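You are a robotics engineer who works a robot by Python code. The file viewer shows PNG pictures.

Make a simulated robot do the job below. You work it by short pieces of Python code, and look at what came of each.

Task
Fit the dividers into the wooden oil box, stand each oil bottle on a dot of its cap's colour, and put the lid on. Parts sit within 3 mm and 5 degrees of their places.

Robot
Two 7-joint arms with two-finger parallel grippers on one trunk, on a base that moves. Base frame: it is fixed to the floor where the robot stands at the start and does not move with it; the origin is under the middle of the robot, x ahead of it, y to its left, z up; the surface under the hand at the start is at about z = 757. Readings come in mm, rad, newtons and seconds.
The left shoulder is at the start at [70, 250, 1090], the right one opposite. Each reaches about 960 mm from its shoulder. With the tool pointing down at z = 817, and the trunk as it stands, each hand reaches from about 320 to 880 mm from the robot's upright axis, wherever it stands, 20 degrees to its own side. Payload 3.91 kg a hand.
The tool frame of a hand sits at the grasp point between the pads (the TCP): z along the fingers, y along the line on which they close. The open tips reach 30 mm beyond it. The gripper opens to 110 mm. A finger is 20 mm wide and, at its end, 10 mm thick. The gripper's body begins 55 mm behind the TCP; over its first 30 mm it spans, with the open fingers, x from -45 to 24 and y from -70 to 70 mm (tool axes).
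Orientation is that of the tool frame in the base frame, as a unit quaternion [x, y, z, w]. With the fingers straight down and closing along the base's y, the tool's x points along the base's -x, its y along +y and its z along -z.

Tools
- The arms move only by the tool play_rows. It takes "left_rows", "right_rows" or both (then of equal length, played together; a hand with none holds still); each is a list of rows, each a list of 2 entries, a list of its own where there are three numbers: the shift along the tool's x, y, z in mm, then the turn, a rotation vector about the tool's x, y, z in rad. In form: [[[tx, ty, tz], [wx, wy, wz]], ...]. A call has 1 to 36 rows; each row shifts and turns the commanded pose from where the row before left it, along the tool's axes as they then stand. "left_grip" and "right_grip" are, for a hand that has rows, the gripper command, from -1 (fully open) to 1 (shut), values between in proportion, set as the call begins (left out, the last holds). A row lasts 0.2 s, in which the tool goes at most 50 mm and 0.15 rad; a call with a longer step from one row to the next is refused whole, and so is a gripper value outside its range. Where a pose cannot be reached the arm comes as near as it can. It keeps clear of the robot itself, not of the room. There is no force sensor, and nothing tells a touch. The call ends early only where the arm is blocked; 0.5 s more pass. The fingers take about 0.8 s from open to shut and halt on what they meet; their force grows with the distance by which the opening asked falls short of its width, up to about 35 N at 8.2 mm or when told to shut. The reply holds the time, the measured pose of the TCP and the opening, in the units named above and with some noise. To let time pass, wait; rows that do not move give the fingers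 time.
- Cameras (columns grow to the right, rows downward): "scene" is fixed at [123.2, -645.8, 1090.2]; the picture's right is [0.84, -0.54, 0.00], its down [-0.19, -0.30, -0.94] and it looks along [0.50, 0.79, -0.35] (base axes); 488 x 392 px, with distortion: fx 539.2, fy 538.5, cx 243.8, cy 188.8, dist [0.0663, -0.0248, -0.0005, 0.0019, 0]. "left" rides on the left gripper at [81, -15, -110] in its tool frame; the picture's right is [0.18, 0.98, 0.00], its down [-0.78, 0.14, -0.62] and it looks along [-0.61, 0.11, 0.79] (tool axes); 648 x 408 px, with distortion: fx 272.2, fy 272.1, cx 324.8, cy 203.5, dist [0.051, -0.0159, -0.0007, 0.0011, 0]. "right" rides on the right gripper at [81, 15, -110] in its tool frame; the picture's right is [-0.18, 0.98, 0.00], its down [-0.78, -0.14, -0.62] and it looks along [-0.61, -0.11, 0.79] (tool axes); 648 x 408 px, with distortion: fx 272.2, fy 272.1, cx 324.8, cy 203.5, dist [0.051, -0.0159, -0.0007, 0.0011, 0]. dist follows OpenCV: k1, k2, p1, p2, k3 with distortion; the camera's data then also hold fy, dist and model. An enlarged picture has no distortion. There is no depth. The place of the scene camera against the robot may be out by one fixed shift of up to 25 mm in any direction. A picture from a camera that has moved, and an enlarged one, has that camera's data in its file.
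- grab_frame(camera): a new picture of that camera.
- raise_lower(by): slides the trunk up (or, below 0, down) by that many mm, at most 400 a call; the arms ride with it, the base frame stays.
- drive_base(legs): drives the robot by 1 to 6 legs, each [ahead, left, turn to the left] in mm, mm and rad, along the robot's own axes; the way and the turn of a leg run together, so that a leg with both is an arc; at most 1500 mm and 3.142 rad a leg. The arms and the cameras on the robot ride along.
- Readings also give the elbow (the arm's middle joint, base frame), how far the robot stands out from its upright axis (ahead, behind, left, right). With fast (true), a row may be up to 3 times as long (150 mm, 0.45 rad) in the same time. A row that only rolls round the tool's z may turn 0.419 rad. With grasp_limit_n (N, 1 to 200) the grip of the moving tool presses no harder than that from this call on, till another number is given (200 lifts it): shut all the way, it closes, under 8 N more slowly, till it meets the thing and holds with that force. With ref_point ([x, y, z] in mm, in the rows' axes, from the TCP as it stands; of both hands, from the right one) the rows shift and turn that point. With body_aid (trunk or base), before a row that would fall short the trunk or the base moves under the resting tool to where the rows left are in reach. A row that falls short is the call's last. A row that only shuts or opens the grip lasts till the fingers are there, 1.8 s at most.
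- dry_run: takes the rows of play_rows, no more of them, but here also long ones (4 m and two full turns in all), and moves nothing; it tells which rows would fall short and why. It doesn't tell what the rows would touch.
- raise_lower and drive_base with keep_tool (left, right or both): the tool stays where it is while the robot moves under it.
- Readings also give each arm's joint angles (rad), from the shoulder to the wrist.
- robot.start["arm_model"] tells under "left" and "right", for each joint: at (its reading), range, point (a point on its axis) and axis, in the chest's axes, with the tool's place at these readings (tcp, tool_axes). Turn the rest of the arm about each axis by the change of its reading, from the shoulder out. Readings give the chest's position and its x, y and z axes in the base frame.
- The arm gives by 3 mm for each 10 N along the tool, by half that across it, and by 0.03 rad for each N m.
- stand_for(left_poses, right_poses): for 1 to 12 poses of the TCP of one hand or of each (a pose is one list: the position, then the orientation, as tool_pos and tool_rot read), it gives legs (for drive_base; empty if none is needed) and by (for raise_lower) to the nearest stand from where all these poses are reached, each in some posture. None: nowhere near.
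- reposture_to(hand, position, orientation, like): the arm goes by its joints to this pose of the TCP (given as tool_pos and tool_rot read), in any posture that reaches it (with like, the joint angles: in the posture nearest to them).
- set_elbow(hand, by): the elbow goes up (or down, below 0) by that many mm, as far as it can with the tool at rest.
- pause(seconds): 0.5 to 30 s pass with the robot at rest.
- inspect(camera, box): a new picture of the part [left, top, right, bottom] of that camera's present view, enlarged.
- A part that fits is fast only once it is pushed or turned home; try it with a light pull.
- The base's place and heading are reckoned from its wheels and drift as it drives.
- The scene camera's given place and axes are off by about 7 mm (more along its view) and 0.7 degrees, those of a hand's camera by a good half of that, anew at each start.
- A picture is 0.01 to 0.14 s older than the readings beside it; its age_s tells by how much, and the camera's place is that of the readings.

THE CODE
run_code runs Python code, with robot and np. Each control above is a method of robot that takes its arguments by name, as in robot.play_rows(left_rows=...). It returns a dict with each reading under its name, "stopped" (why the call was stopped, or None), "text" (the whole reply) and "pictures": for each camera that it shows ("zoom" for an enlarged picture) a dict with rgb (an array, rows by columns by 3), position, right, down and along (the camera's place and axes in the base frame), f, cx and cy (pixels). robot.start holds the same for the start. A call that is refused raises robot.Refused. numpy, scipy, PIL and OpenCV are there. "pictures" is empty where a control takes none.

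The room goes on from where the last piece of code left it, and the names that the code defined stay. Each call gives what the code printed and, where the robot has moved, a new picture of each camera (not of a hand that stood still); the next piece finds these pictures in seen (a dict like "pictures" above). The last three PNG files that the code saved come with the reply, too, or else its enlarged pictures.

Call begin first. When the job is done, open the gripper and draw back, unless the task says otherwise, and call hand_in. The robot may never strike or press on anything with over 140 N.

Request:
begin()

```text
The code runs in /workdir/runs/start0.
time_s: 0.0
left_tool_pos: [461.1, 197.7, 1057.7]
left_tool_rot: [0.0, 1.0, 0.0, -0.001]
left_finger_gap: 110.2
left_joint angles: [1.541, 0.785, -1.063, 2.096, 1.808, -1.998, 1.356]
left_elbow: [365.8, 519.3, 1090.1]
right_tool_pos: [610.8, -147.9, 1032.6]
right_tool_rot: [0.0, 1.0, 0.0, -0.001]
right_finger_gap: 110.0
right_joint angles: [1.494, 0.518, -1.105, 1.613, -1.627, 2.0, -2.075]
right_elbow: [428.1, -431.9, 1070.2]
trunk travel left (down, up): [-525.0, 415.0]
robot x, y, heading: [-1.0, -0.3, 0.001]
stands out: [666.0, 290.0, 602.0, 516.0]
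chest position: [5.5, 0.3, 1090.3]
chest axes: [[1.0, 0.0, -0.0041], [0.0, 1.0, -0.0003], [0.0041, 0.0003, 1.0]]
at 0 s; pictures: scene, right, left
```

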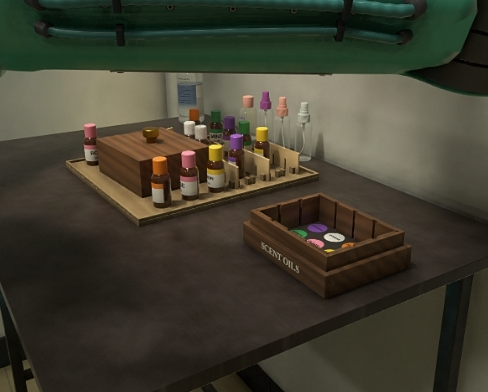

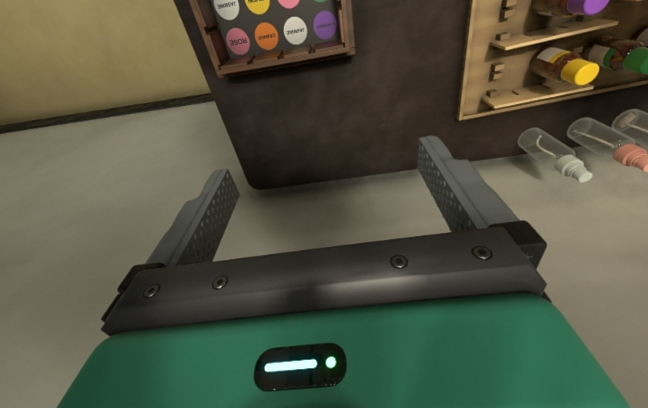

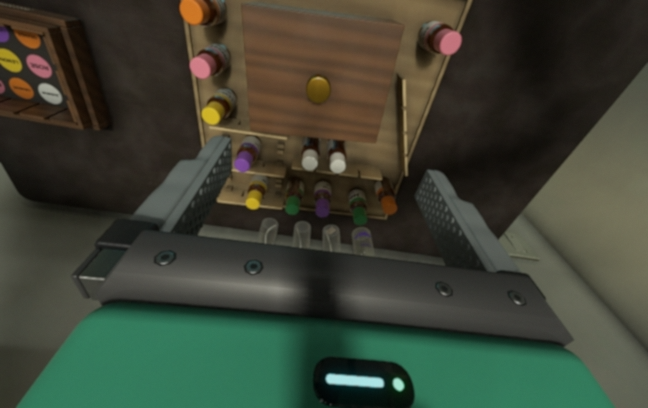

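```python
import numpy as np, cv2
from PIL import Image
print(robot.start.keys())
for k,v in robot.start['pictures'].items():
    print(k,{a:b for a,b in v.items() if a!='rgb'})
print(robot.start['arm_model'])
r=robot.inspect(camera='scene',box=[50,80,330,240])
print(r.keys()); print(r['text'])
r=robot.inspect(camera='scene',box=[230,170,420,310])
r=robot.inspect(camera='left',box=[160,0,480,260])
```

```text
dict_keys(['stopped', 'text', 'time_s', 'left_tool_pos', 'left_tool_rot', 'left_finger_gap', 'left_joint angles', 'left_elbow', 'right_tool_pos', 'right_tool_rot', 'right_finger_gap', 'right_joint angles', 'right_elbow', 'trunk travel left (down, up)', 'robot x, y, heading', 'stands out', 'chest position', 'chest axes', 'pictures', 'arm_model'])
scene {'position': array([ 123.2, -645.8, 1090.2]), 'right': array([ 0.8448, -0.535 ,  0.    ]), 'down': array([-0.188 , -0.2968, -0.9362]), 'along': array([ 0.5009,  0.791 , -0.3513]), 'f': 539.2, 'cx': 243.8, 'cy': 188.8, 'fy': 538.5, 'dist': array([ 0.0663, -0.0248, -0.0005,  0.0019,  0.    ]), 'model': 'radial', 'age_s': 0.116}
right {'position': array([ 529.6, -131.7, 1142.9]), 'right': array([ 0.1792,  0.9838, -0.0011]), 'down': array([ 0.7757, -0.1407,  0.6152]), 'along': array([ 0.6051, -0.1111, -0.7884]), 'f': 272.2, 'cx': 324.8, 'cy': 203.5, 'fy': 272.1, 'dist': array([ 0.051 , -0.0159, -0.0007,  0.0011,  0.    ]), 'model': 'radial', 'age_s': 0.032}
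left {'position': array([ 379.6,  182.5, 1167.1]), 'right': array([-1.794e-01,  9.838e-01, -1.000e-04]), 'down': array([0.7768, 0.1416, 0.6136]), 'along': array([ 0.6037,  0.11  , -0.7896]), 'f': 272.2, 'cx': 324.8, 'cy': 203.5, 'fy': 272.1, 'dist': array([ 0.051 , -0.0159, -0.0007,  0.0011,  0.    ]), 'model': 'radial', 'age_s': 0.031}
{'left': {'at': [1.54147, 0.7854, -1.06291, 2.09527, 1.80799, -1.99875, 1.35647], 'range': [[-1.15192, 2.96706], [-0.40143, 2.56563], [-2.56563, 2.56563], [0.03491, 2.51327], [-2.86234, 2.86234], [-2.00713, 2.00713], [-3.00197, 3.00197]], 'point': [[65.5, 174.0, 0.7], [65.5, 249.6, 0.7], [150.3, 334.5, -1.4], [360.8, 520.1, 3.1], [402.0, 420.9, 56.7], [450.1, 197.3, 161.4], [450.5, 197.3, 106.4]], 'axis': [[0.0, -1.0, -0.0003], [0.0252, -0.0003, 0.9997], [-0.7068, -0.7071, 0.0176], [0.3218, -0.3436, -0.8823], [-0.1913, 0.8891, -0.4159], [-0.9769, -0.2134, -0.0069], [-0.007, -0.0004, 1.0]], 'slides': [False, False, False, False, False, False, False], 'tcp': [451.5, 197.3, -28.6], 'tool_axes': [[-1.0, -0.0008, -0.007], [-0.0008, 1.0, 0.0004], [0.007, 0.0004, -1.0]]}, 'right': {'at': [1.49487, 0.51784, -1.10427, 1.61216, -1.62752, 1.9998, -2.07589], 'range': [[-1.15192, 2.96706], [-0.40143, 2.56563], [-2.56563, 2.56563], [0.03491, 2.51327], [-2.86234, 2.86234], [-2.00713, 2.00713], [-3.00197, 3.00197]], 'point': [[65.5, -174.8, 0.5], [65.5, -250.4, 0.5], [169.5, -309.8, -7.0], [421.6, -432.8, -16.1], [491.1, -347.9, 32.6], [601.0, -147.7, 138.1], [601.4, -147.7, 83.1]], 'axis': [[0.0, -1.0, -0.0003], [-0.0718, 0.0003, -0.9974], [0.8666, -0.495, -0.0625], [-0.158, -0.3911, 0.9067], [0.4371, 0.7957, 0.4193], [-0.8751, 0.484, -0.0062], [0.0073, 0.0003, -1.0]], 'slides': [False, False, False, False, False, False, False], 'tcp': [602.4, -147.6, -51.9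], 'tool_axes': [[-1.0, 0.0, -0.0073], [0.0, 1.0, 0.0003], [0.0073, 0.0003, -1.0]]}}
dict_keys(['stopped', 'text', '1.75 times; it has an f, cx and cy of its own', 'pictures'])
1.75 times; it has an f, cx and cy of its own
at 0 s; pictures: 002_zoom.png, 003_zoom.png, 004_zoom.png
```

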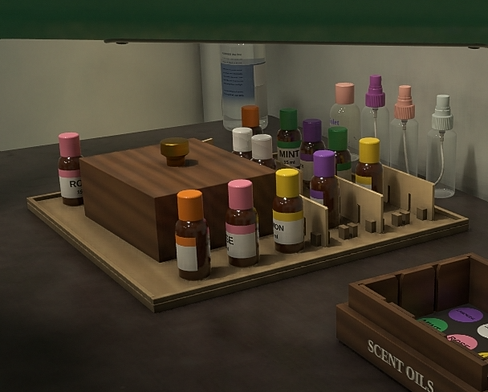

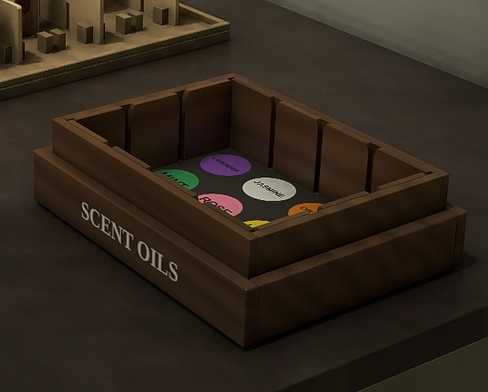

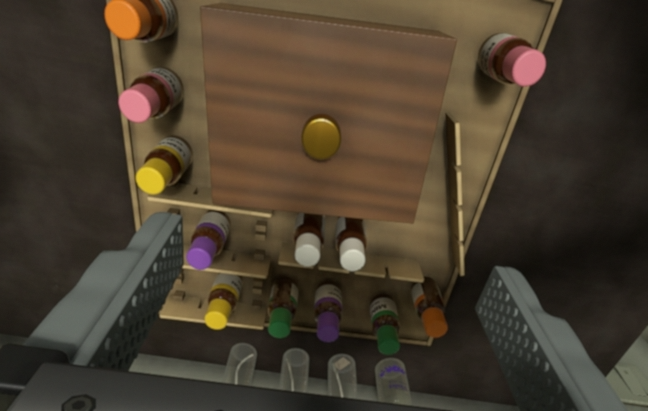

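```python
from scipy.spatial.transform import Rotation as Rot
import time
S={'last':robot.start}
def upd(r):
    if 'left_tool_pos' in r: S['last']=r
    return r
CMD={}
for h in ('left','right'):
    CMD[h]=(np.array(robot.start[h+'_tool_pos'],float),Rot.from_quat(robot.start[h+'_tool_rot']).as_matrix())
def meas(h):
    r=S['last']; return np.array(r[h+'_tool_pos'],float),Rot.from_quat(r[h+'_tool_rot']).as_matrix()
R0=np.diag([-1.,1,-1])
def Rz(a): return Rot.from_euler('z',a,degrees=True).as_matrix()
def Ry(a): return Rot.from_euler('y',a,degrees=True).as_matrix()
def Rx(a): return Rot.from_euler('x',a,degrees=True).as_matrix()
def ori(yaw=0,pitch=0,roll=0):
    # pitch>0: fingers tip toward -x of yawed frame (camera looks more straight down)
    return Rz(yaw)@Ry(pitch)@Rx(roll)@R0
def mkrows(p0,Ra,p1,Rb,step=40,rstep=0.13,n=None):
    rv=Rot.from_matrix(Ra.T@Rb).as_rotvec()
    if n is None: n=max(1,int(np.ceil(np.linalg.norm(p1-p0)/step)),int(np.ceil(np.linalg.norm(rv)/rstep)))
    rows=[];Rc=Ra.copy()
    for i in range(n):
        d=Rc.T@((p1-p0)/n)
        rows.append([d.tolist(),(rv/n).tolist()])
        Rc=Rc@Rot.from_rotvec(rv/n).as_matrix()
    return rows
def cam(h,p,R):
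    s=1 if h=='right' else -1
    pos=p+R@np.array([81,15*s,-110.]); return pos,R@np.array([-.605,-.111*s,.789])
r=robot.dry_run(right_rows=mkrows(*CMD['right'],np.array([480,-200,950.]),ori(0,30)))
print(r['text'])
def proj(c,P):
    P=np.atleast_2d(P)-c['position']
    X=np.stack([P@c['right'],P@c['down'],P@c['along']],1)
    K=np.array([[c['f'],0,c['cx']],[0,c.get('fy',c['f']),c['cy']],[0,0,1.]])
    d=np.array(c.get('dist',np.zeros(5)),float)
    return cv2.projectPoints(X.astype(float),np.zeros(3),np.zeros(3),K,d)[0][:,0]
def ray(c,uv):
    K=np.array([[c['f'],0,c['cx']],[0,c.get('fy',c['f']),c['cy']],[0,0,1.]])
    d=np.array(c.get('dist',np.zeros(5)),float)
    n=cv2.undistortPoints(np.array(uv,float).reshape(-1,1,2),K,d)[:,0]
    return n[:,:1]*c['right']+n[:,1:]*c['down']+c['along']
def onz(c,uv,z):
    d=ray(c,uv); t=(z-c['position'][2])/d[:,2]
    return c['position']+d*t[:,None]
def tri(obs):
    A=np.zeros((3,3));b=np.zeros(3)
    for c,uv in obs:
        d=ray(c,uv)[0]; d/=np.linalg.norm(d); M=np.eye(3)-np.outer(d,d); A+=M; b+=M@c['position']
    P=np.linalg.solve(A,b)
    return P,[np.round(proj(c,P)[0]-uv,1) for c,uv in obs]
np.set_printoptions(precision=2,suppress=True,linewidth=150)
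P0=robot.start['pictures']
print(onz(P0['scene'],[[244,241],[326,298],[410,267],[140,224],[66,166],[318,178]],757))
print(onz(P0['right'],[[237,41],[326,25],[228,6]],763))
print(tri([(P0['scene'],[151,133]),(P0['left'],[318,89])]))
print(tri([(P0['scene'],[160,157]),(P0['left'],[194,9])]))
print(tri([(P0['scene'],[261,128]),(P0['left'],[254,202]),(P0['right'],[587,73])]))
```

```text
every row is in reach
[[ 487.29  -71.34  757.  ]
 [ 487.68 -245.    757.  ]
 [ 624.79 -245.02  757.  ]
 [ 386.79   60.73  757.  ]
 [ 370.64  399.92  757.  ]
 [ 745.06   79.05  757.  ]]
[[ 560.77 -244.34  763.  ]
 [ 563.86 -137.08  763.  ]
 [ 527.83 -241.45  763.  ]]
(array([465.1 , 189.95, 857.19]), [array([-0.7,  0.2]), array([-0.5,  1.1])])
(array([422.  ,  64.92, 853.61]), [array([-3. ,  0.8]), array([-1.5,  5.2])])
(array([643.46, 117.78, 848.69]), [array([0.4, 5. ]), array([-4.3,  1.8]), array([14.2, -2.2])])
at 0 s; pictures: scene
```

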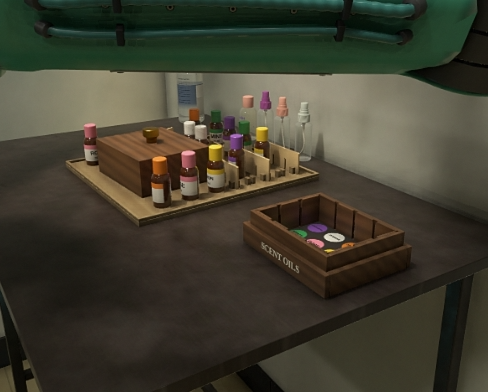

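```python
def pr(h):
    p,R=meas(h); pc,Rc=CMD[h]
    e=Rot.from_matrix(R@Rc.T).as_rotvec()
    print(h,'t',S['last']['time_s'],'pos',p,'err',p-pc,'roterr deg',np.degrees(e),'gap',S['last'][h+'_finger_gap'],'q',S['last'][h+'_joint angles'])
def play(h,rows,grip=None,**kw):
    a={h+'_rows':rows}
    if grip is not None: a[h+'_grip']=grip
    r=upd(robot.play_rows(**a,**kw))
    if r['stopped']: print('STOPPED',r['stopped']); print(r['text'])
    return r
def move(h,p,R=None,grip=None,step=40,rstep=0.13,n=None,quiet=False,check=True,**kw):
    p0,Ra=CMD[h]; p=np.array(p,float)
    if R is None: R=Ra
    rows=mkrows(p0,Ra,p,R,step,rstep,n)
    if check:
        d=robot.dry_run(**{h+'_rows':rows[:36]})
        if 'every row is in reach' not in d['text']:
            print(d['text']); raise RuntimeError('unreachable')
    for i in range(0,len(rows),36):
        r=play(h,rows[i:i+36],grip,**kw)
        if r['stopped']:
            CMD[h]=meas(h); pr(h); raise RuntimeError('stopped')
    CMD[h]=(p,R)
    if not quiet: pr(h)
    return r
r=move('right',[440,-190,930],ori(0,30))
print(r['text']); print(r['pictures'].keys())
```

```text
right t 2.5 pos [ 440.1 -188.3  929.8] err [ 0.1  1.7 -0.2] roterr deg [-0.22 -0.2   0.06] gap 110.0 q [1.477, 0.791, -1.503, 1.958, -1.148, 1.794, -1.916]
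time_s: 2.5
left_tool_pos: [460.9, 197.5, 1057.9]
left_tool_rot: [0.0, 1.0, 0.0, -0.001]
left_finger_gap: 110.2
left_joint angles: [1.464, 0.787, -1.042, 2.122, 1.751, -1.995, 1.353]
left_elbow: [365.6, 520.3, 1094.0]
right_tool_pos: [440.1, -188.3, 929.8]
right_tool_rot: [0.0, 0.966, -0.002, -0.257]
right_finger_gap: 110.0
right_joint angles: [1.477, 0.791, -1.503, 1.958, -1.148, 1.794, -1.916]
right_elbow: [363.7, -519.7, 1087.5]
right joints allow a turn about the tool's z of: [5.411, -1.047]
trunk travel left (down, up): [-525.0, 415.0]
robot x, y, heading: [-1.0, -0.3, 0.001]
stands out: [595.0, 290.0, 603.0, 591.0]
chest position: [4.2, 0.3, 1114.2]
chest axes: [[1.0, 0.0, -0.0037], [0.0, 1.0, -0.0001], [0.0037, 0.0001, 1.0]]
dict_keys([])
at 2 s; pictures: scene, right
```

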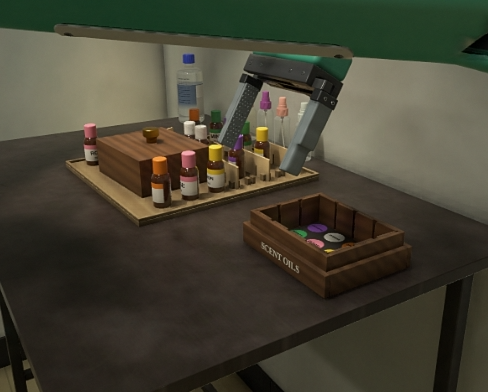

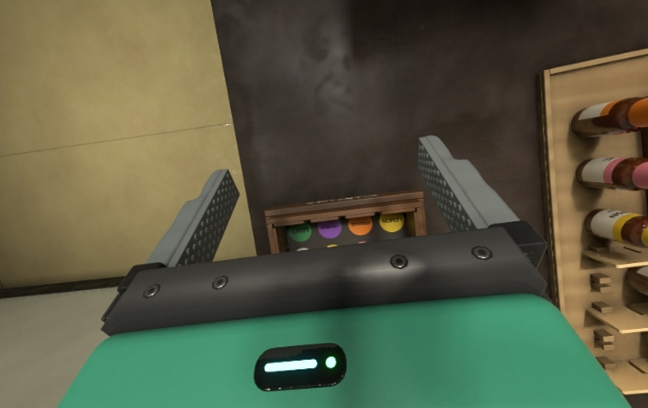

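```python
V={}
def snap(name,camn,box=None):
    r=robot.grab_frame(camera=camn) if box is None else robot.inspect(camera=camn,box=box)
    c=r['pictures'][camn if box is None else 'zoom']; V[name]=c; return c
def save(name,img,scale=1):
    if scale!=1: img=cv2.resize(img,None,fx=scale,fy=scale,interpolation=cv2.INTER_CUBIC)
    Image.fromarray(img).save(name+'.png')
r=move('right',[570,-190,910],ori(0,25))
c=snap('b1','right')
print({a:b for a,b in c.items() if a!='rgb'})
c=snap('b1z','right',[200,10,480,186])
print({a:b for a,b in c.items() if a!='rgb'})
```

```text
right t 4.3 pos [ 568.7 -188.6  911.7] err [-1.3  1.4  1.7] roterr deg [ 0.14 -0.04  0.09] gap 110.0 q [1.517, 0.632, -1.566, 1.55, -1.265, 1.801, -2.189]
{'position': array([ 542. , -173.3, 1044.3]), 'right': array([ 0.16,  0.98, -0.07]), 'down': array([ 0.96, -0.14,  0.23]), 'along': array([ 0.22, -0.11, -0.97]), 'f': 272.2, 'cx': 324.8, 'cy': 203.5, 'fy': 272.1, 'dist': array([ 0.05, -0.02, -0.  ,  0.  ,  0.  ]), 'model': 'radial', 'age_s': 0.024}
{'position': array([ 542. , -173.3, 1044.3]), 'right': array([ 0.16,  0.98, -0.07]), 'down': array([ 0.96, -0.14,  0.23]), 'along': array([ 0.22, -0.11, -0.97]), 'f': 638.1, 'cx': 289.9, 'cy': 447.2, 'age_s': 0.024}
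at 4 s; pictures: scene, right, 013_zoom.png
```

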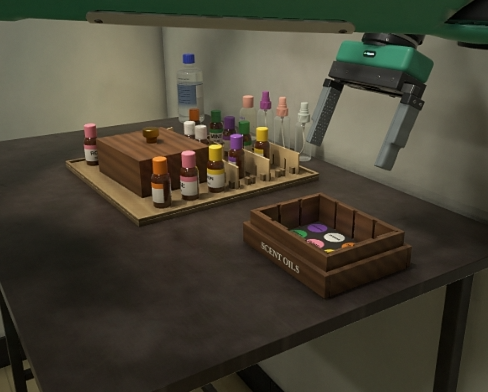

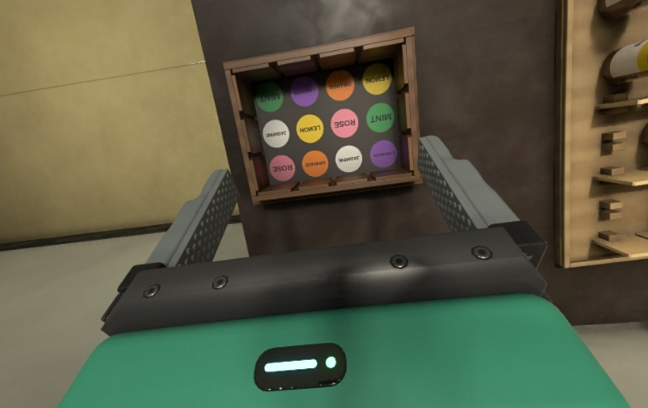

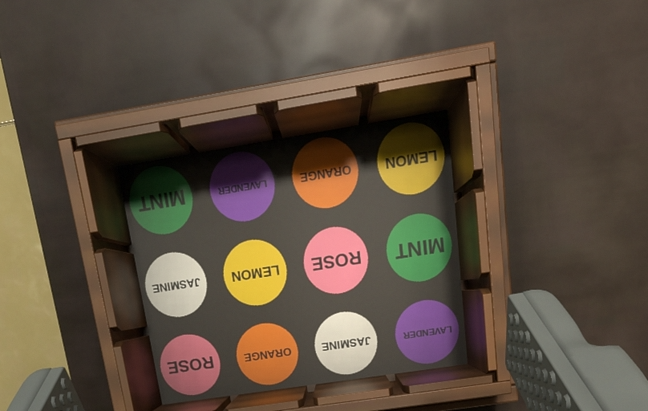

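```python
print(robot.grab_frame(camera='right')['text'])
def mount(h):
    s=1 if h=='right' else -1
    Rm=np.array([[-0.18*s,0.98,0],[-0.78,-0.14*s,-0.62],[-0.61,-0.11*s,0.79]]).T
    return Rm
def camR(c): 
    M=np.stack([c['right'],c['down'],c['along']],1); U,_,Vt=np.linalg.svd(M); return U@Vt
for h in ('left','right'):
    c=P0[h]; R=Rot.from_quat(robot.start[h+'_tool_rot']).as_matrix(); p=np.array(robot.start[h+'_tool_pos'])
    print(h,np.round(R.T@camR(c),4).tolist(),R.T@(c['position']-p))
for i in range(4):
    r=robot.grab_frame(camera='right'); c=r['pictures']['right']
    print(c['position'],c['right'].tolist(),c['along'].tolist())
```

```text
taken
left [[0.1793, -0.7756, -0.6053], [0.9838, 0.1417, 0.11], [0.0004, -0.6152, 0.7884]] [  81.72  -15.2  -109.24]
right [[-0.1792, -0.7745, -0.6067], [0.9838, -0.1407, -0.1111], [0.0007, -0.6168, 0.7872]] [  81.42   16.2  -110.14]
[ 542.  -173.3 1044.3] [0.1603, 0.9843, -0.0741] [0.2184, -0.1086, -0.9698]
[ 542.  -173.3 1044.3] [0.1603, 0.9843, -0.0741] [0.2184, -0.1086, -0.9698]
[ 542.  -173.3 1044.3] [0.1603, 0.9843, -0.0741] [0.2184, -0.1086, -0.9698]
[ 542.  -173.3 1044.3] [0.1603, 0.9843, -0.0741] [0.2184, -0.1086, -0.9698]
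at 4 s; pictures: none, as the robot has not moved
```

```python
for i in range(6):
    r=upd(robot.pause(seconds=0.5)); p,R=meas('right')
    c=robot.grab_frame(camera='right')['pictures']['right']
    print(p,r['right_tool_rot'],c['position'],c['along'].tolist(),R.T@(c['position']-p), np.degrees(Rot.from_matrix(R.T@camR(c)).as_rotvec()))
```

```text
[ 568.7 -188.5  911.6] [-0.001, 0.976, 0.001, -0.216] [ 542.  -173.2 1044.2] [0.2182, -0.1086, -0.9699] [  80.12   15.66 -108.93] [-27.65 -33.24  96.16]
[ 568.7 -188.5  911.6] [-0.001, 0.976, 0.001, -0.216] [ 541.9 -173.2 1044.1] [0.2182, -0.1086, -0.9699] [  80.17   15.66 -108.79] [-27.65 -33.24  96.15]
[ 568.7 -188.5  911.6] [-0.001, 0.976, 0.001, -0.216] [ 542.  -173.2 1044.2] [0.2182, -0.1085, -0.9699] [  80.12   15.66 -108.93] [-27.65 -33.24  96.15]
[ 568.7 -188.5  911.6] [-0.001, 0.976, 0.001, -0.216] [ 542.  -173.2 1044.2] [0.2182, -0.1085, -0.9699] [  80.12   15.66 -108.93] [-27.66 -33.24  96.15]
[ 568.7 -188.5  911.6] [-0.001, 0.976, 0.001, -0.216] [ 542.  -173.2 1044.2] [0.2182, -0.1086, -0.9699] [  80.12   15.66 -108.93] [-27.65 -33.24  96.15]
[ 568.7 -188.5  911.6] [-0.001, 0.976, 0.001, -0.216] [ 542.  -173.2 1044.2] [0.2182, -0.1086, -0.9699] [  80.12   15.66 -108.93] [-27.65 -33.24  96.15]
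at 7 s; pictures: scene
```

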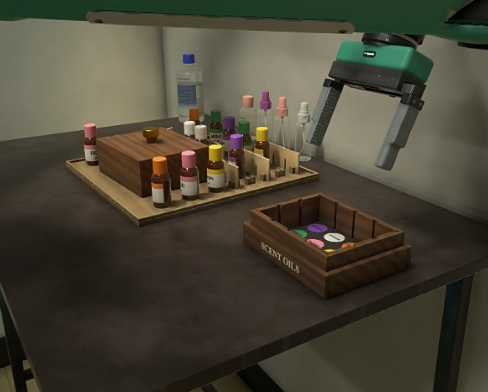

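```python
LOG={'left':[],'right':[]}
def snap(name,camn,box=None):
    r=robot.grab_frame(camera=camn) if box is None else robot.inspect(camera=camn,box=[int(round(b)) for b in box])
    c=dict(r['pictures'][camn if box is None else 'zoom']); V[name]=c
    c['cam']=camn
    if camn in LOG:
        c['tool']=meas(camn); c['cmd']=CMD[camn]
        LOG[camn].append((c['tool'],CMD[camn],c['position'],camR(c)))
    return c
def zoomat(name,camn,pts,margin=12,full=None):
    c=full or robot.grab_frame(camera=camn)['pictures'][camn]
    uv=proj(c,np.array(pts,float)); lo=uv.min(0)-margin; hi=uv.max(0)+margin
    H,W=c['rgb'].shape[:2]
    ctr=(lo+hi)/2; w=max(hi[0]-lo[0],(hi[1]-lo[1])*W/H); w=min(w,W); h=w*H/W
    l=np.clip(ctr[0]-w/2,0,W-w); t=np.clip(ctr[1]-h/2,0,H-h)
    return snap(name,camn,[l,t,l+w,t+h])
def cuboid(lo,hi): return np.array([[x,y,z] for x in (lo[0],hi[0]) for y in (lo[1],hi[1]) for z in (lo[2],hi[2])],float)
def lookpose(h,target,R,dist,ang=18):
    # tool position so that target sits 'ang' deg above picture centre at distance dist
    s=1 if h=='right' else -1
    al=np.array([-.605,-.110*s,.7884]); dn=np.array([-.7756,-.141*s,-.6152])
    d=R@(al*np.cos(np.radians(ang))-dn*np.sin(np.radians(ang)))
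    return np.array(target)-d*dist-R@np.array([81,15*s,-110.])
print(onz(V['b1z'],[[162,199],[411,158],[190,364],[427,331]],763))
bc=np.array([532,-188,765.])
for yaw,pit,dist in [(0,20,230),(-40,15,250),(40,15,250),(80,10,250),(0,0,260),(-80,10,250),(0,35,300)]:
    R=ori(yaw,pit); p=lookpose('right',bc,R,dist)
    print(yaw,pit,p,robot.dry_run(right_rows=mkrows(*CMD['right'],p,R))['text'])
```

```text
[[ 491.37 -241.03  763.  ]
 [ 493.59 -136.8   763.  ]
 [ 561.29 -242.89  763.  ]
 [ 563.22 -138.21  763.  ]]
0 20 [ 571.87 -188.96  863.48] every row is in reach
-40 15 [ 554.78 -206.77  886.48] every row is in reach
40 15 [ 554.44 -168.83  886.48] every row is in reach
80 10 [ 535.01 -169.42  888.59] right hand would fall short: row 9, 10, 11 (row 9: joint 7 at its end (1 is at the shoulder); short by 4.0 mm and 0.122 rad; another posture of the arm reaches the last pose; with body_aid the robot looks for a place from which the rows are in reach)
0 0 [ 525.71 -187.13  899.38] every row is in reach
-80 10 [ 535.52 -206.49  888.59] every row is in reach
0 35 [ 614.49 -184.69  917.18] every row is in reach
at 7 s; pictures: scene
```

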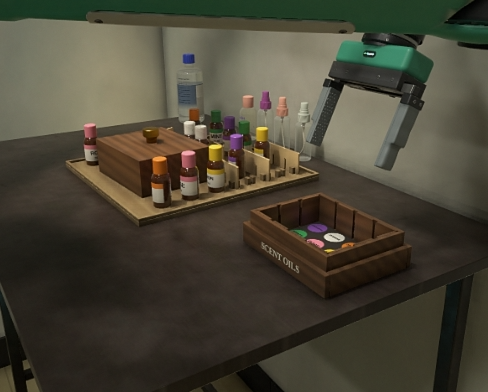

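```python
dotbox=cuboid([470,-262,762],[582,-118,764])
for i,(yaw,pit,dist) in enumerate([(0,35,300),(0,20,250),(40,15,260),(0,0,265),(-45,15,260),(-90,10,260),(-135,15,265)]):
    R=ori(yaw,pit); p=lookpose('right',bc,R,dist,ang=20)
    try: move('right',p,R)
    except RuntimeError as e: print(e); continue
    upd(robot.pause(seconds=0.5))
    f=snap(f'cr{i}','right')
    zoomat(f'cr{i}z','right',cuboid([460,-275,762],[595,-105,812]),margin=4,full=f)
def montage(names,cols=2,scale=1,out='m'):
    ims=[cv2.resize(V[n]['rgb'],(int(648*scale),int(408*scale)),interpolation=cv2.INTER_AREA) for n in names]
    while len(ims)%cols: ims.append(np.zeros_like(ims[0]))
    save(out,np.vstack([np.hstack(ims[i:i+cols]) for i in range(0,len(ims),cols)]))
montage([n for n in V if n.startswith('cr') and n.endswith('z')])
```

```text
right t 8.3 pos [ 623.3 -186.3  916.2] err [-1.12  0.16  1.82] roterr deg [ 0.07  0.17 -0.14] gap 110.0 q [1.531, 0.468, -1.6, 1.182, -1.168, 1.962, -2.354]
right t 9.9 pos [ 580.3 -187.9  884.9] err [-0.29  1.31  1.57] roterr deg [0.02 0.15 0.11] gap 110.0 q [1.511, 0.637, -1.602, 1.562, -1.34, 1.71, -2.206]
right t 12.5 pos [ 561.1 -163.9  897.2] err [-0.15  0.42  0.11] roterr deg [-0.05  0.02 -0.02] gap 110.0 q [1.538, 0.588, -1.597, 1.705, -1.501, 1.768, -2.712]
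right t 15.2 pos [ 530.8 -189.5  908.6] err [-1.84 -1.11  1.51] roterr deg [-0.34  0.   -0.11] gap 110.0 q [1.508, 0.791, -1.515, 1.963, -1.613, 1.6, -1.969]
right t 17.5 pos [ 557.5 -214.7  898.3] err [-0.64  0.37  1.21] roterr deg [0.04 0.03 0.15] gap 110.0 q [1.429, 0.836, -1.445, 1.772, -1.401, 1.569, -1.426]
right t 20.0 pos [ 530.6 -213.1  901.1] err [-0.74  0.87  1.23] roterr deg [ 0.14 -0.07 -0.09] gap 110.0 q [1.431, 0.925, -1.447, 1.981, -1.562, 1.459, -0.524]
right t 22.3 pos [ 504.2 -214.   903.6] err [-1.09  0.17  1.52] roterr deg [ 0.01 -0.29 -0.07] gap 110.0 q [1.426, 1.012, -1.447, 2.173, -1.738, 1.367, 0.377]
at 23 s; pictures: scene, right, m.png
```

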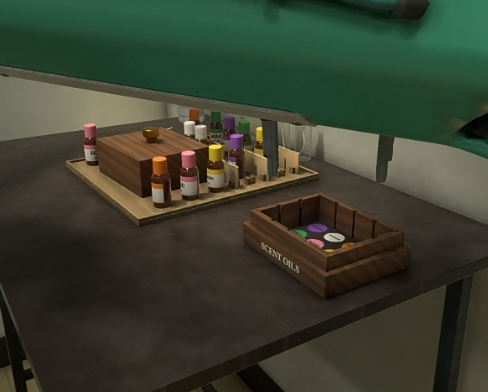

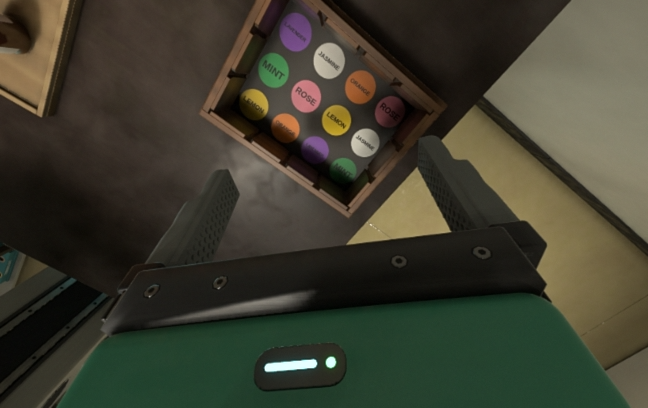

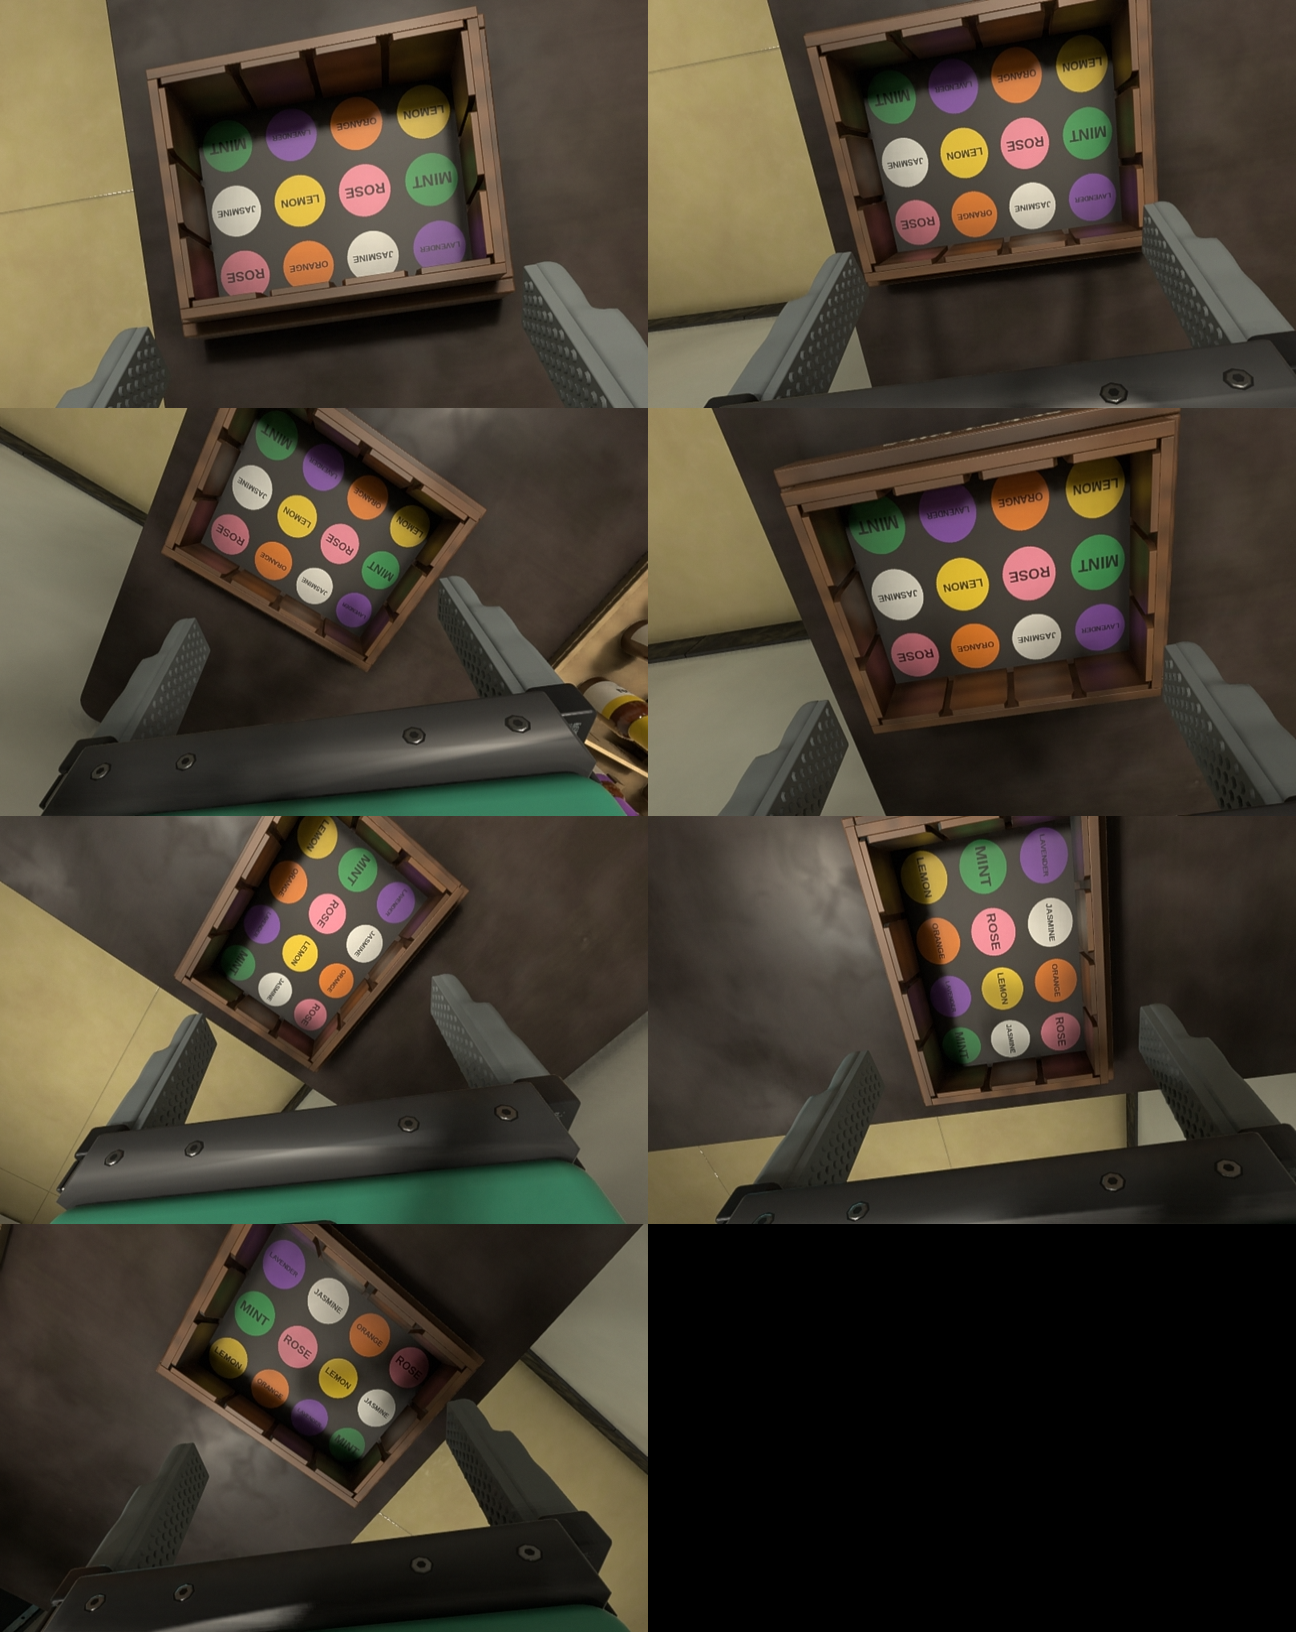

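```python
from scipy.optimize import least_squares
from scipy.ndimage import map_coordinates, gaussian_filter
def sample(c,P,sig=0):
    uv=proj(c,P.reshape(-1,3)); im=c['rgb'].astype(np.float32)
    out=np.stack([map_coordinates(im[...,k],[uv[:,1],uv[:,0]],order=1,cval=0) for k in range(3)],-1)
    return out.reshape(P.shape[:-1]+(3,))
def rect(c,z,x0,x1,y0,y1,res=0.25):
    # top view: up = +x, left = +y
    xs=np.arange(x1,x0,-res); ys=np.arange(y1,y0,-res)
    X,Y=np.meshgrid(xs,ys,indexing='ij'); P=np.stack([X,Y,np.full_like(X,z)],-1)
    return np.clip(sample(c,P),0,255).astype(np.uint8)
def fitdot(c,ctr,z,r0=14,rw=5):
    ctr=np.array(ctr,float)
    for it in range(3):
        th=np.linspace(0,2*np.pi,72,endpoint=False); rs=np.arange(r0-rw,r0+rw,0.1)
        P=np.stack([ctr[0]+np.cos(th)[:,None]*rs,ctr[1]+np.sin(th)[:,None]*rs,np.full((72,len(rs)),z)],-1)
        im=sample(c,P).max(-1); im=gaussian_filter(im,(0,2))
        g=-np.gradient(im,axis=1); k=g.argmax(1); pts=P[np.arange(72),k,:2]
        f=least_squares(lambda x:np.linalg.norm(pts-x[:2],axis=1)-x[2],[*ctr,r0],loss='cauchy',f_scale=0.2)
        ctr=f.x[:2]; inl=(np.abs(f.fun)<0.35).mean(); rw=max(2,rw-1.5)
    return ctr,f.x[2],inl
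def dotnom(b,i,j): # i along x (0..2), j along y (0..3)
    return np.array([b[0],b[1],b[2]])+Rz(b[3])@np.array([(i-1)*b[4],(j-1.5)*b[5],0])
B=np.array([527.4,-189.7,763,-1.3,35,35])
OBS=[]
for n in ['b1z']+[f'cr{i}z' for i in range(7)]:
    c=V[n]; c['cam']='right'; line=[]
    for i in range(3):
        for j in range(4):
            p=dotnom(B,i,j); ctr,r,inl=fitdot(c,p[:2],B[2])
            if inl>0.85: OBS.append((n,i,j,proj(c,[*ctr,B[2]])[0])); line.append([*(ctr-p[:2]),r])
    print(n,len(line),np.mean(line,0),np.std(line,0))
def corr(c,x):
    d=dict(c); Rc=camR(c); d['position']=c['position']+Rc@x[:3]; Rn=Rc@Rot.from_rotvec(np.radians(x[3:6])).as_matrix()
    d['right'],d['down'],d['along']=Rn.T; return d
def res(x):
    cs={n:corr(V[n],x[:6]) for n in set(o[0] for o in OBS)}
    out=[]
    for n,i,j,uv in OBS:
        out.extend((proj(cs[n],dotnom(x[6:],i,j))[0]-uv)*260/V[n]['f'])
    return np.r_[out,x[:3]/4*0.3,x[3:6]/0.4*0.3]
f=least_squares(res,np.r_[np.zeros(6),B]); print(f.x,np.std(f.fun))
e=f.fun[:-6].reshape(-1,2)
for n in sorted(set(o[0] for o in OBS)):
    m=[o[0]==n for o in OBS]; print(n,e[m].mean(0),e[m].std(0))
for t,cm,pos,Rc in LOG['right'][::2]:
    print(t[1].T@(pos-t[0]),np.degrees(Rot.from_matrix(t[1].T@Rc).as_rotvec()),'|',cm[1].T@(pos-cm[0]),np.degrees(Rot.from_matrix(cm[1].T@Rc).as_rotvec()))
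```

```text
b1z 12 [ 0.17 -0.4  13.52] [0.16 0.18 0.05]
cr0z 8 [-0.62 -0.93 13.59] [0.14 0.1  0.03]
cr1z 12 [ 1.52 -0.19 13.55] [0.07 0.09 0.06]
cr2z 12 [ 1.34  0.57 13.55] [0.1  0.13 0.05]
cr3z 8 [ 1.83 -0.45 13.57] [0.11 0.05 0.06]
cr4z 11 [-0.69 -1.4  13.53] [0.12 0.14 0.07]
cr5z 12 [-2.49  0.33 13.58] [0.05 0.07 0.05]
cr6z 12 [-1.07  3.02 13.59] [0.11 0.08 0.05]
[  -0.95   -3.26   -6.85   -0.92    0.38    0.66  527.56 -188.16  765.1    -1.65   35.42   35.36] 0.5130094181196609
b1z [-0.09 -0.09] [0.11 0.11]
cr0z [0.03 0.05] [0.1  0.15]
cr1z [-0.38 -0.51] [0.13 0.11]
cr2z [-0.55  0.78] [0.08 0.11]
cr3z [-0.24 -0.23] [0.08 0.09]
cr4z [ 0.58 -0.74] [0.19 0.13]
cr5z [ 0.61 -0.33] [0.09 0.15]
cr6z [0.02 0.95] [0.13 0.22]
[  81.24   15.7  -110.36] [-27.57 -32.97  96.13] | [  82.72   16.26 -111.3 ] [-27.55 -32.95  96.13]
[  80.83   15.02 -110.5 ] [-27.75 -33.07  96.25] | [  81.37   16.01 -112.2 ] [-27.62 -32.92  96.16]
[  81.58   16.45 -109.48] [-27.67 -33.25  96.22] | [  81.36   16.95 -109.69] [-27.61 -33.24  96.24]
[  79.7    16.02 -109.73] [-27.78 -32.97  96.26] | [  81.54   15.79 -111.11] [-27.45 -33.34  96.09]
[  79.29   13.76 -109.54] [-27.66 -32.95  96.23] | [  80.62   13.74 -110.41] [-27.6  -33.01  96.01]
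[  80.46   14.77 -110.34] [-27.74 -33.17  96.24] | [  81.3    13.76 -111.71] [-27.69 -32.98  96.21]
[  81.34   15.15 -110.47] [-27.44 -33.01  96.26] | [  80.9    13.68 -112.1 ] [-27.49 -32.75  96.11]
at 23 s; pictures: none, as the robot has not moved
```

```python
def avgmount(h):
    ts=[t[1].T@(pos-t[0]) for t,cm,pos,Rc in LOG[h]]; Rs=Rot.from_matrix([t[1].T@Rc for t,cm,pos,Rc in LOG[h]])
    return np.mean(ts,0),Rs.mean().as_matrix()
tm,Rm=avgmount('right'); print(tm,Rm)
def withpose(c,pose,tm,Rm):
    d=dict(c); d['position']=pose[0]+pose[1]@tm; d['right'],d['down'],d['along']=(pose[1]@Rm).T; return d
O2=[o for o in OBS if o[0]!='b1z']
for src in ('cam','tool','cmd','mix'):
    def base(n):
        c=V[n]
        if src=='cam': return c
        if src=='mix':
            a=withpose(c,c['tool'],tm,Rm); d=dict(c); d['position']=(a['position']+c['position'])/2
            d['right'],d['down'],d['along']=Rot.from_matrix([camR(a),camR(c)]).mean().as_matrix().T; return d
        return withpose(c,c[src],tm,Rm)
    bs={n:base(n) for n in set(o[0] for o in O2)}
    def res(x):
        cs={n:corr(bs[n],x[:6]) for n in bs}
        out=[]
        for n,i,j,uv in O2: out.extend((proj(cs[n],dotnom(x[6:],i,j))[0]-uv)*260/V[n]['f'])
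        return np.r_[out,x[:3]/3*1.5,x[3:6]/0.3*1.5]
    f=least_squares(res,np.r_[np.zeros(6),B]); print(src,f.x,np.std(f.fun[:-6]))
    e=f.fun[:-6].reshape(-1,2)
    print([e[[o[0]==n for o in O2]].mean(0).round(1).tolist() for n in sorted(bs)])
```

```text
[  80.63   15.27 -110.06] [[-0.18 -0.78 -0.61]
 [ 0.98 -0.14 -0.11]
 [-0.   -0.62  0.79]]
cam [   1.03   -1.12   -1.49   -0.14    0.15    0.06  527.66 -188.18  765.97   -1.2    34.75   34.68] 0.5987634630119092
[[0.2, 0.4], [-0.5, -0.8], [-0.6, 0.7], [-0.1, 0.0], [0.5, -0.8], [0.6, -0.3], [0.0, 1.0]]
tool [   0.73   -0.81   -1.05   -0.03    0.21    0.08  527.68 -188.38  762.8    -1.22   35.09   35.05] 0.45548622391492594
[[0.5, 0.4], [-0.5, -0.3], [-0.1, -0.2], [1.2, -0.2], [-0.3, 0.4], [0.3, 0.5], [-0.4, -0.4]]
cmd [   0.86   -0.8    -0.35    0.05    0.14    0.01  528.33 -188.71  763.26   -1.16   34.79   34.73] 0.47681935721853147
[[0.8, -0.2], [0.4, -0.4], [-0.0, 0.4], [-1.3, -0.1], [-0.4, 0.3], [0.4, -0.1], [-0.1, -0.0]]
mix [   0.87   -1.06   -0.93   -0.08    0.18    0.07  527.68 -188.27  764.45   -1.21   34.86   34.81] 0.3540744136878368
[[0.4, 0.4], [-0.5, -0.5], [-0.3, 0.3], [0.5, -0.1], [0.1, -0.2], [0.5, 0.1], [-0.2, 0.3]]
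at 23 s; pictures: none, as the robot has not moved
```

```python
MT={'right':(tm,Rm)}; CX={'right':np.array([0.87,-1.06,-0.93,-0.08,0.18,0.07])}
def cal(c):
    if isinstance(c,str): c=V[c]
    h=c['cam']
    if h not in MT: return corr(c,CX[h]) if h in CX else c
    a=withpose(c,c['tool'],*MT[h]); d=dict(c); d['position']=(a['position']+c['position'])/2
    d['right'],d['down'],d['along']=Rot.from_matrix([camR(a),camR(c)]).mean().as_matrix().T
    return corr(d,CX[h])
B=np.array([527.7,-188.3,764,-1.21,34.9,34.9])
# rim outer corners
for obs in [[('cr0z',(146,71)),('cr1z',(804-648,35)),('cr3z',(780-648,489-408)),('cr6z',(357,1507-1224))],
            [('cr0z',(477,7)),('cr3z',(1175-648,419-408)),('cr2z',(486,511-408)),('cr6z',(157,1369-1224))],
            [('cr0z',(183,322)),('cr1z',(867-648,285)),('cr2z',(162,549-408)),('cr3z',(876-648,733-408)),('cr4z',(314,1070-816))],
            [('cr0z',(510,275)),('cr2z',(366,670-408)),('cr3z',(1160-648,694-408)),('cr4z',(464,889-816))]]:
    print(tri([(cal(n),uv) for n,uv in obs]))
def rectF(c,F,z,hx,hy,res=0.25,grid=None):
    # F=(x,y,yaw); view up=+x local, left=+y local
    xs=np.arange(hx,-hx,-res); ys=np.arange(hy,-hy,-res)
    X,Y=np.meshgrid(xs,ys,indexing='ij'); P=np.stack([X,Y,np.full_like(X,z)],-1)@Rz(F[2]).T+np.array([F[0],F[1],0])
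    return np.clip(sample(c,P),0,255).astype(np.uint8)
def gam(im,g=0.6): return (255*(im/255.)**g).astype(np.uint8)
save('m',gam(np.vstack([np.hstack([rectF(cal(n),(B[0],B[1],B[3]),807,75,90) for n in ns]) for ns in (('cr0z','cr1z'),('cr3z','cr6z'))])))
```

```text
(array([ 466.87, -264.41,  799.79]), [array([0.8, 3.4]), array([-1.9,  0.8]), array([0.3, 1.4]), array([-2.9,  1.4])])
(array([ 470.08, -110.48,  802.37]), [array([ 0.6, -0.4]), array([ 2.1, -2.8]), array([-4.1,  3.7]), array([-0.9,  3. ])])
(array([ 584.67, -265.56,  800.69]), [array([0.5, 0.3]), array([-0.8, -3.3]), array([0.6, 3.4]), array([-0.6, -1. ]), array([-0.3,  1.6])])
(array([ 587.54, -112.53,  800.79]), [array([-2.1,  0.5]), array([0.5, 1.2]), array([ 1.7, -0.7]), array([-1.1,  0.8])])
at 23 s; pictures: m.png
```

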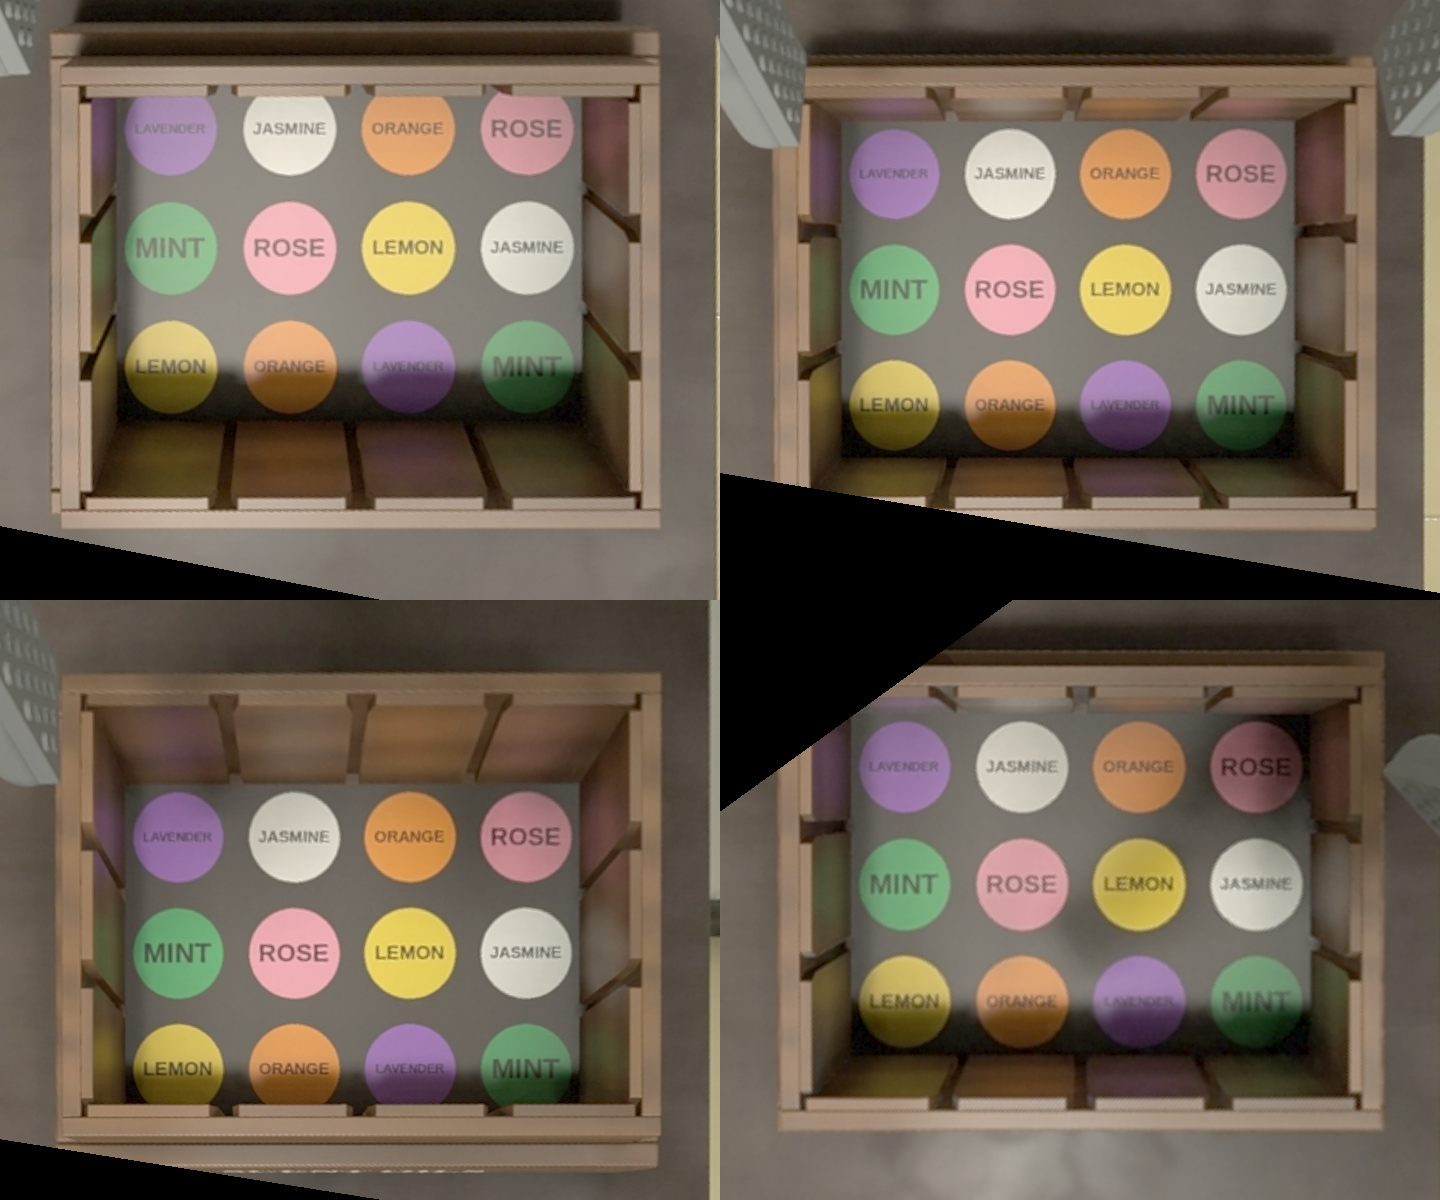

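```python
move('right',[500,-260,980],ori(0,10))
move('left',[610,200,990],ori(0,15))
upd(robot.pause(seconds=0.5))
f=snap('t0','left'); zoomat('t0z','left',cuboid([530,60,765],[700,340,850]),margin=4,full=f)
save('m',V['t0z']['rgb'],2)
```

```text
right t 27.0 pos [ 500.1 -258.5  980.8] err [0.1 1.5 0.8] roterr deg [-0.1  -0.24  0.12] gap 110.0 q [1.546, 0.934, -1.354, 1.962, -1.361, 1.847, -2.077]
left t 28.6 pos [609.5 202.5 990.5] err [-0.5  2.5  0.5] roterr deg [-0.03 -0.18 -0.23] gap 110.2 q [1.696, 0.634, -1.545, 1.501, 1.869, -1.84, 0.908]
at 29 s; pictures: scene, right, left, m.png
```

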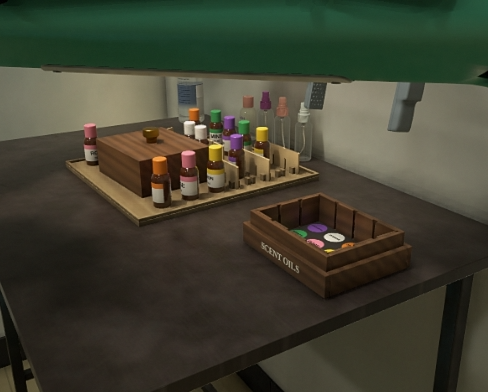

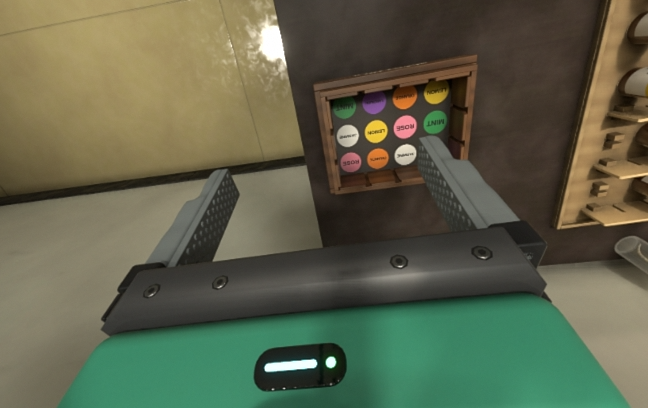

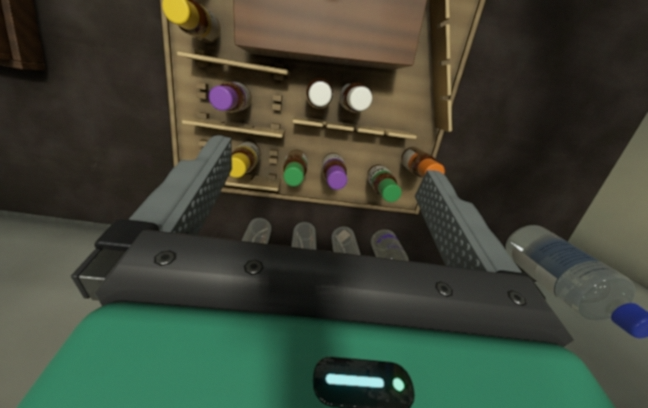

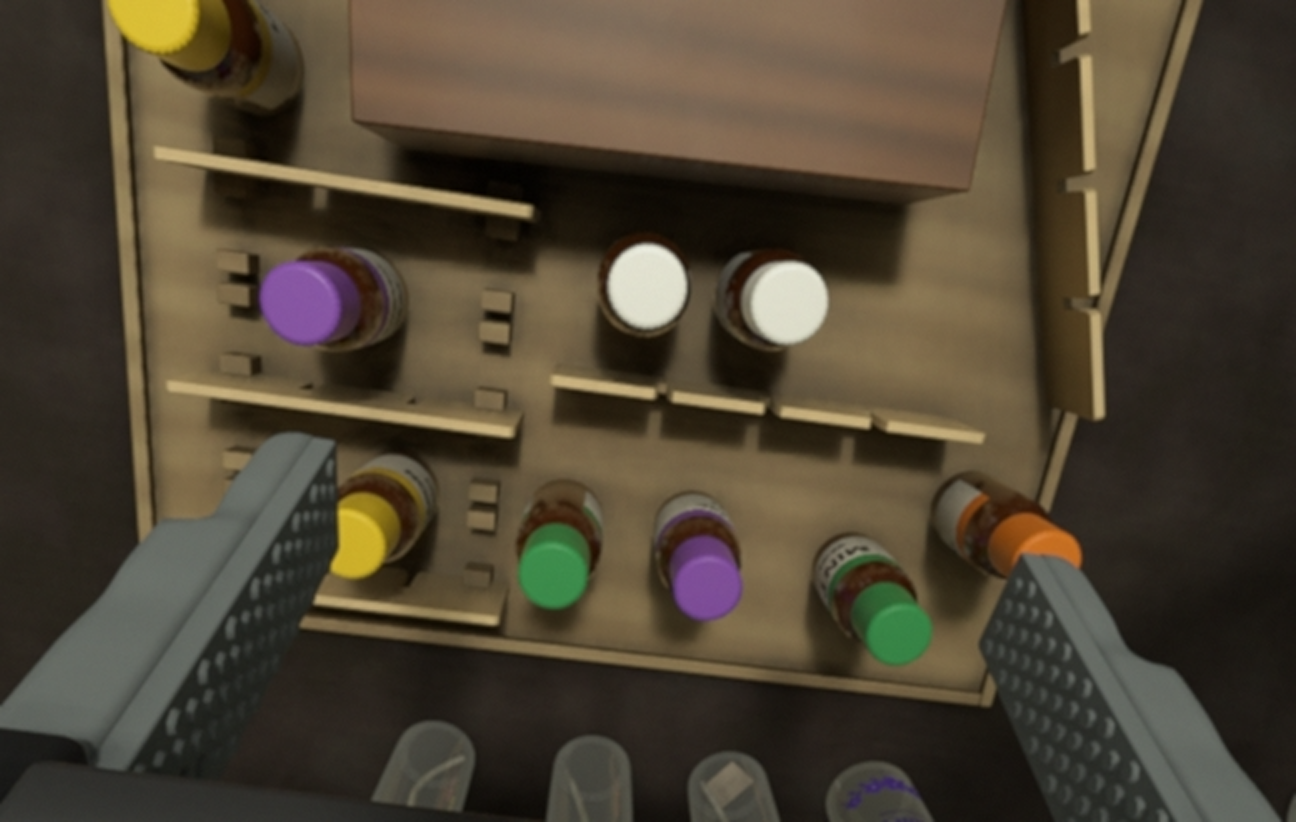

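```python
move('right',[540,-480,1080],ori(-20,0))
move('left',[540,0,1000],ori(0,10))
for yaw,pit,dist in [(0,30,300),(0,15,260),(45,15,260),(90,10,260),(0,0,265),(-45,15,260),(-90,10,260),(-135,15,265)]:
    R=ori(yaw,pit); p=lookpose('left',bc,R,dist,ang=18)
    print(yaw,pit,p,robot.dry_run(left_rows=mkrows(*CMD['left'],p,R))['text'])
```

```text
right t 31.6 pos [ 540.5 -479.4 1080.9] err [0.5 0.6 0.9] roterr deg [-0.25 -0.07  0.08] gap 110.0 q [1.71, 1.218, -1.295, 1.677, -1.48, 1.965, -2.311]
left t 33.9 pos [539.7  -0.4 998.5] err [-0.3 -0.4 -1.5] roterr deg [ 0.1  -0.02 -0.12] gap 110.2 q [1.712, 0.307, -1.511, 1.606, 1.876, -1.71, 1.328]
0 30 [ 600.91 -191.31  923.79] every row is in reach
0 15 [ 560.71 -188.87  896.43] every row is in reach
45 15 [ 552.92 -168.32  896.43] every row is in reach
90 10 [ 532.87 -170.86  898.43] every row is in reach
0 0 [ 524.04 -189.18  904.08] every row is in reach
-45 15 [ 551.68 -208.92  896.43] every row is in reach
-90 10 [ 531.13 -205.14  898.43] every row is in reach
-135 15 [ 511.15 -207.18  901.4 ] every row is in reach
at 34 s; pictures: scene, right, left
```

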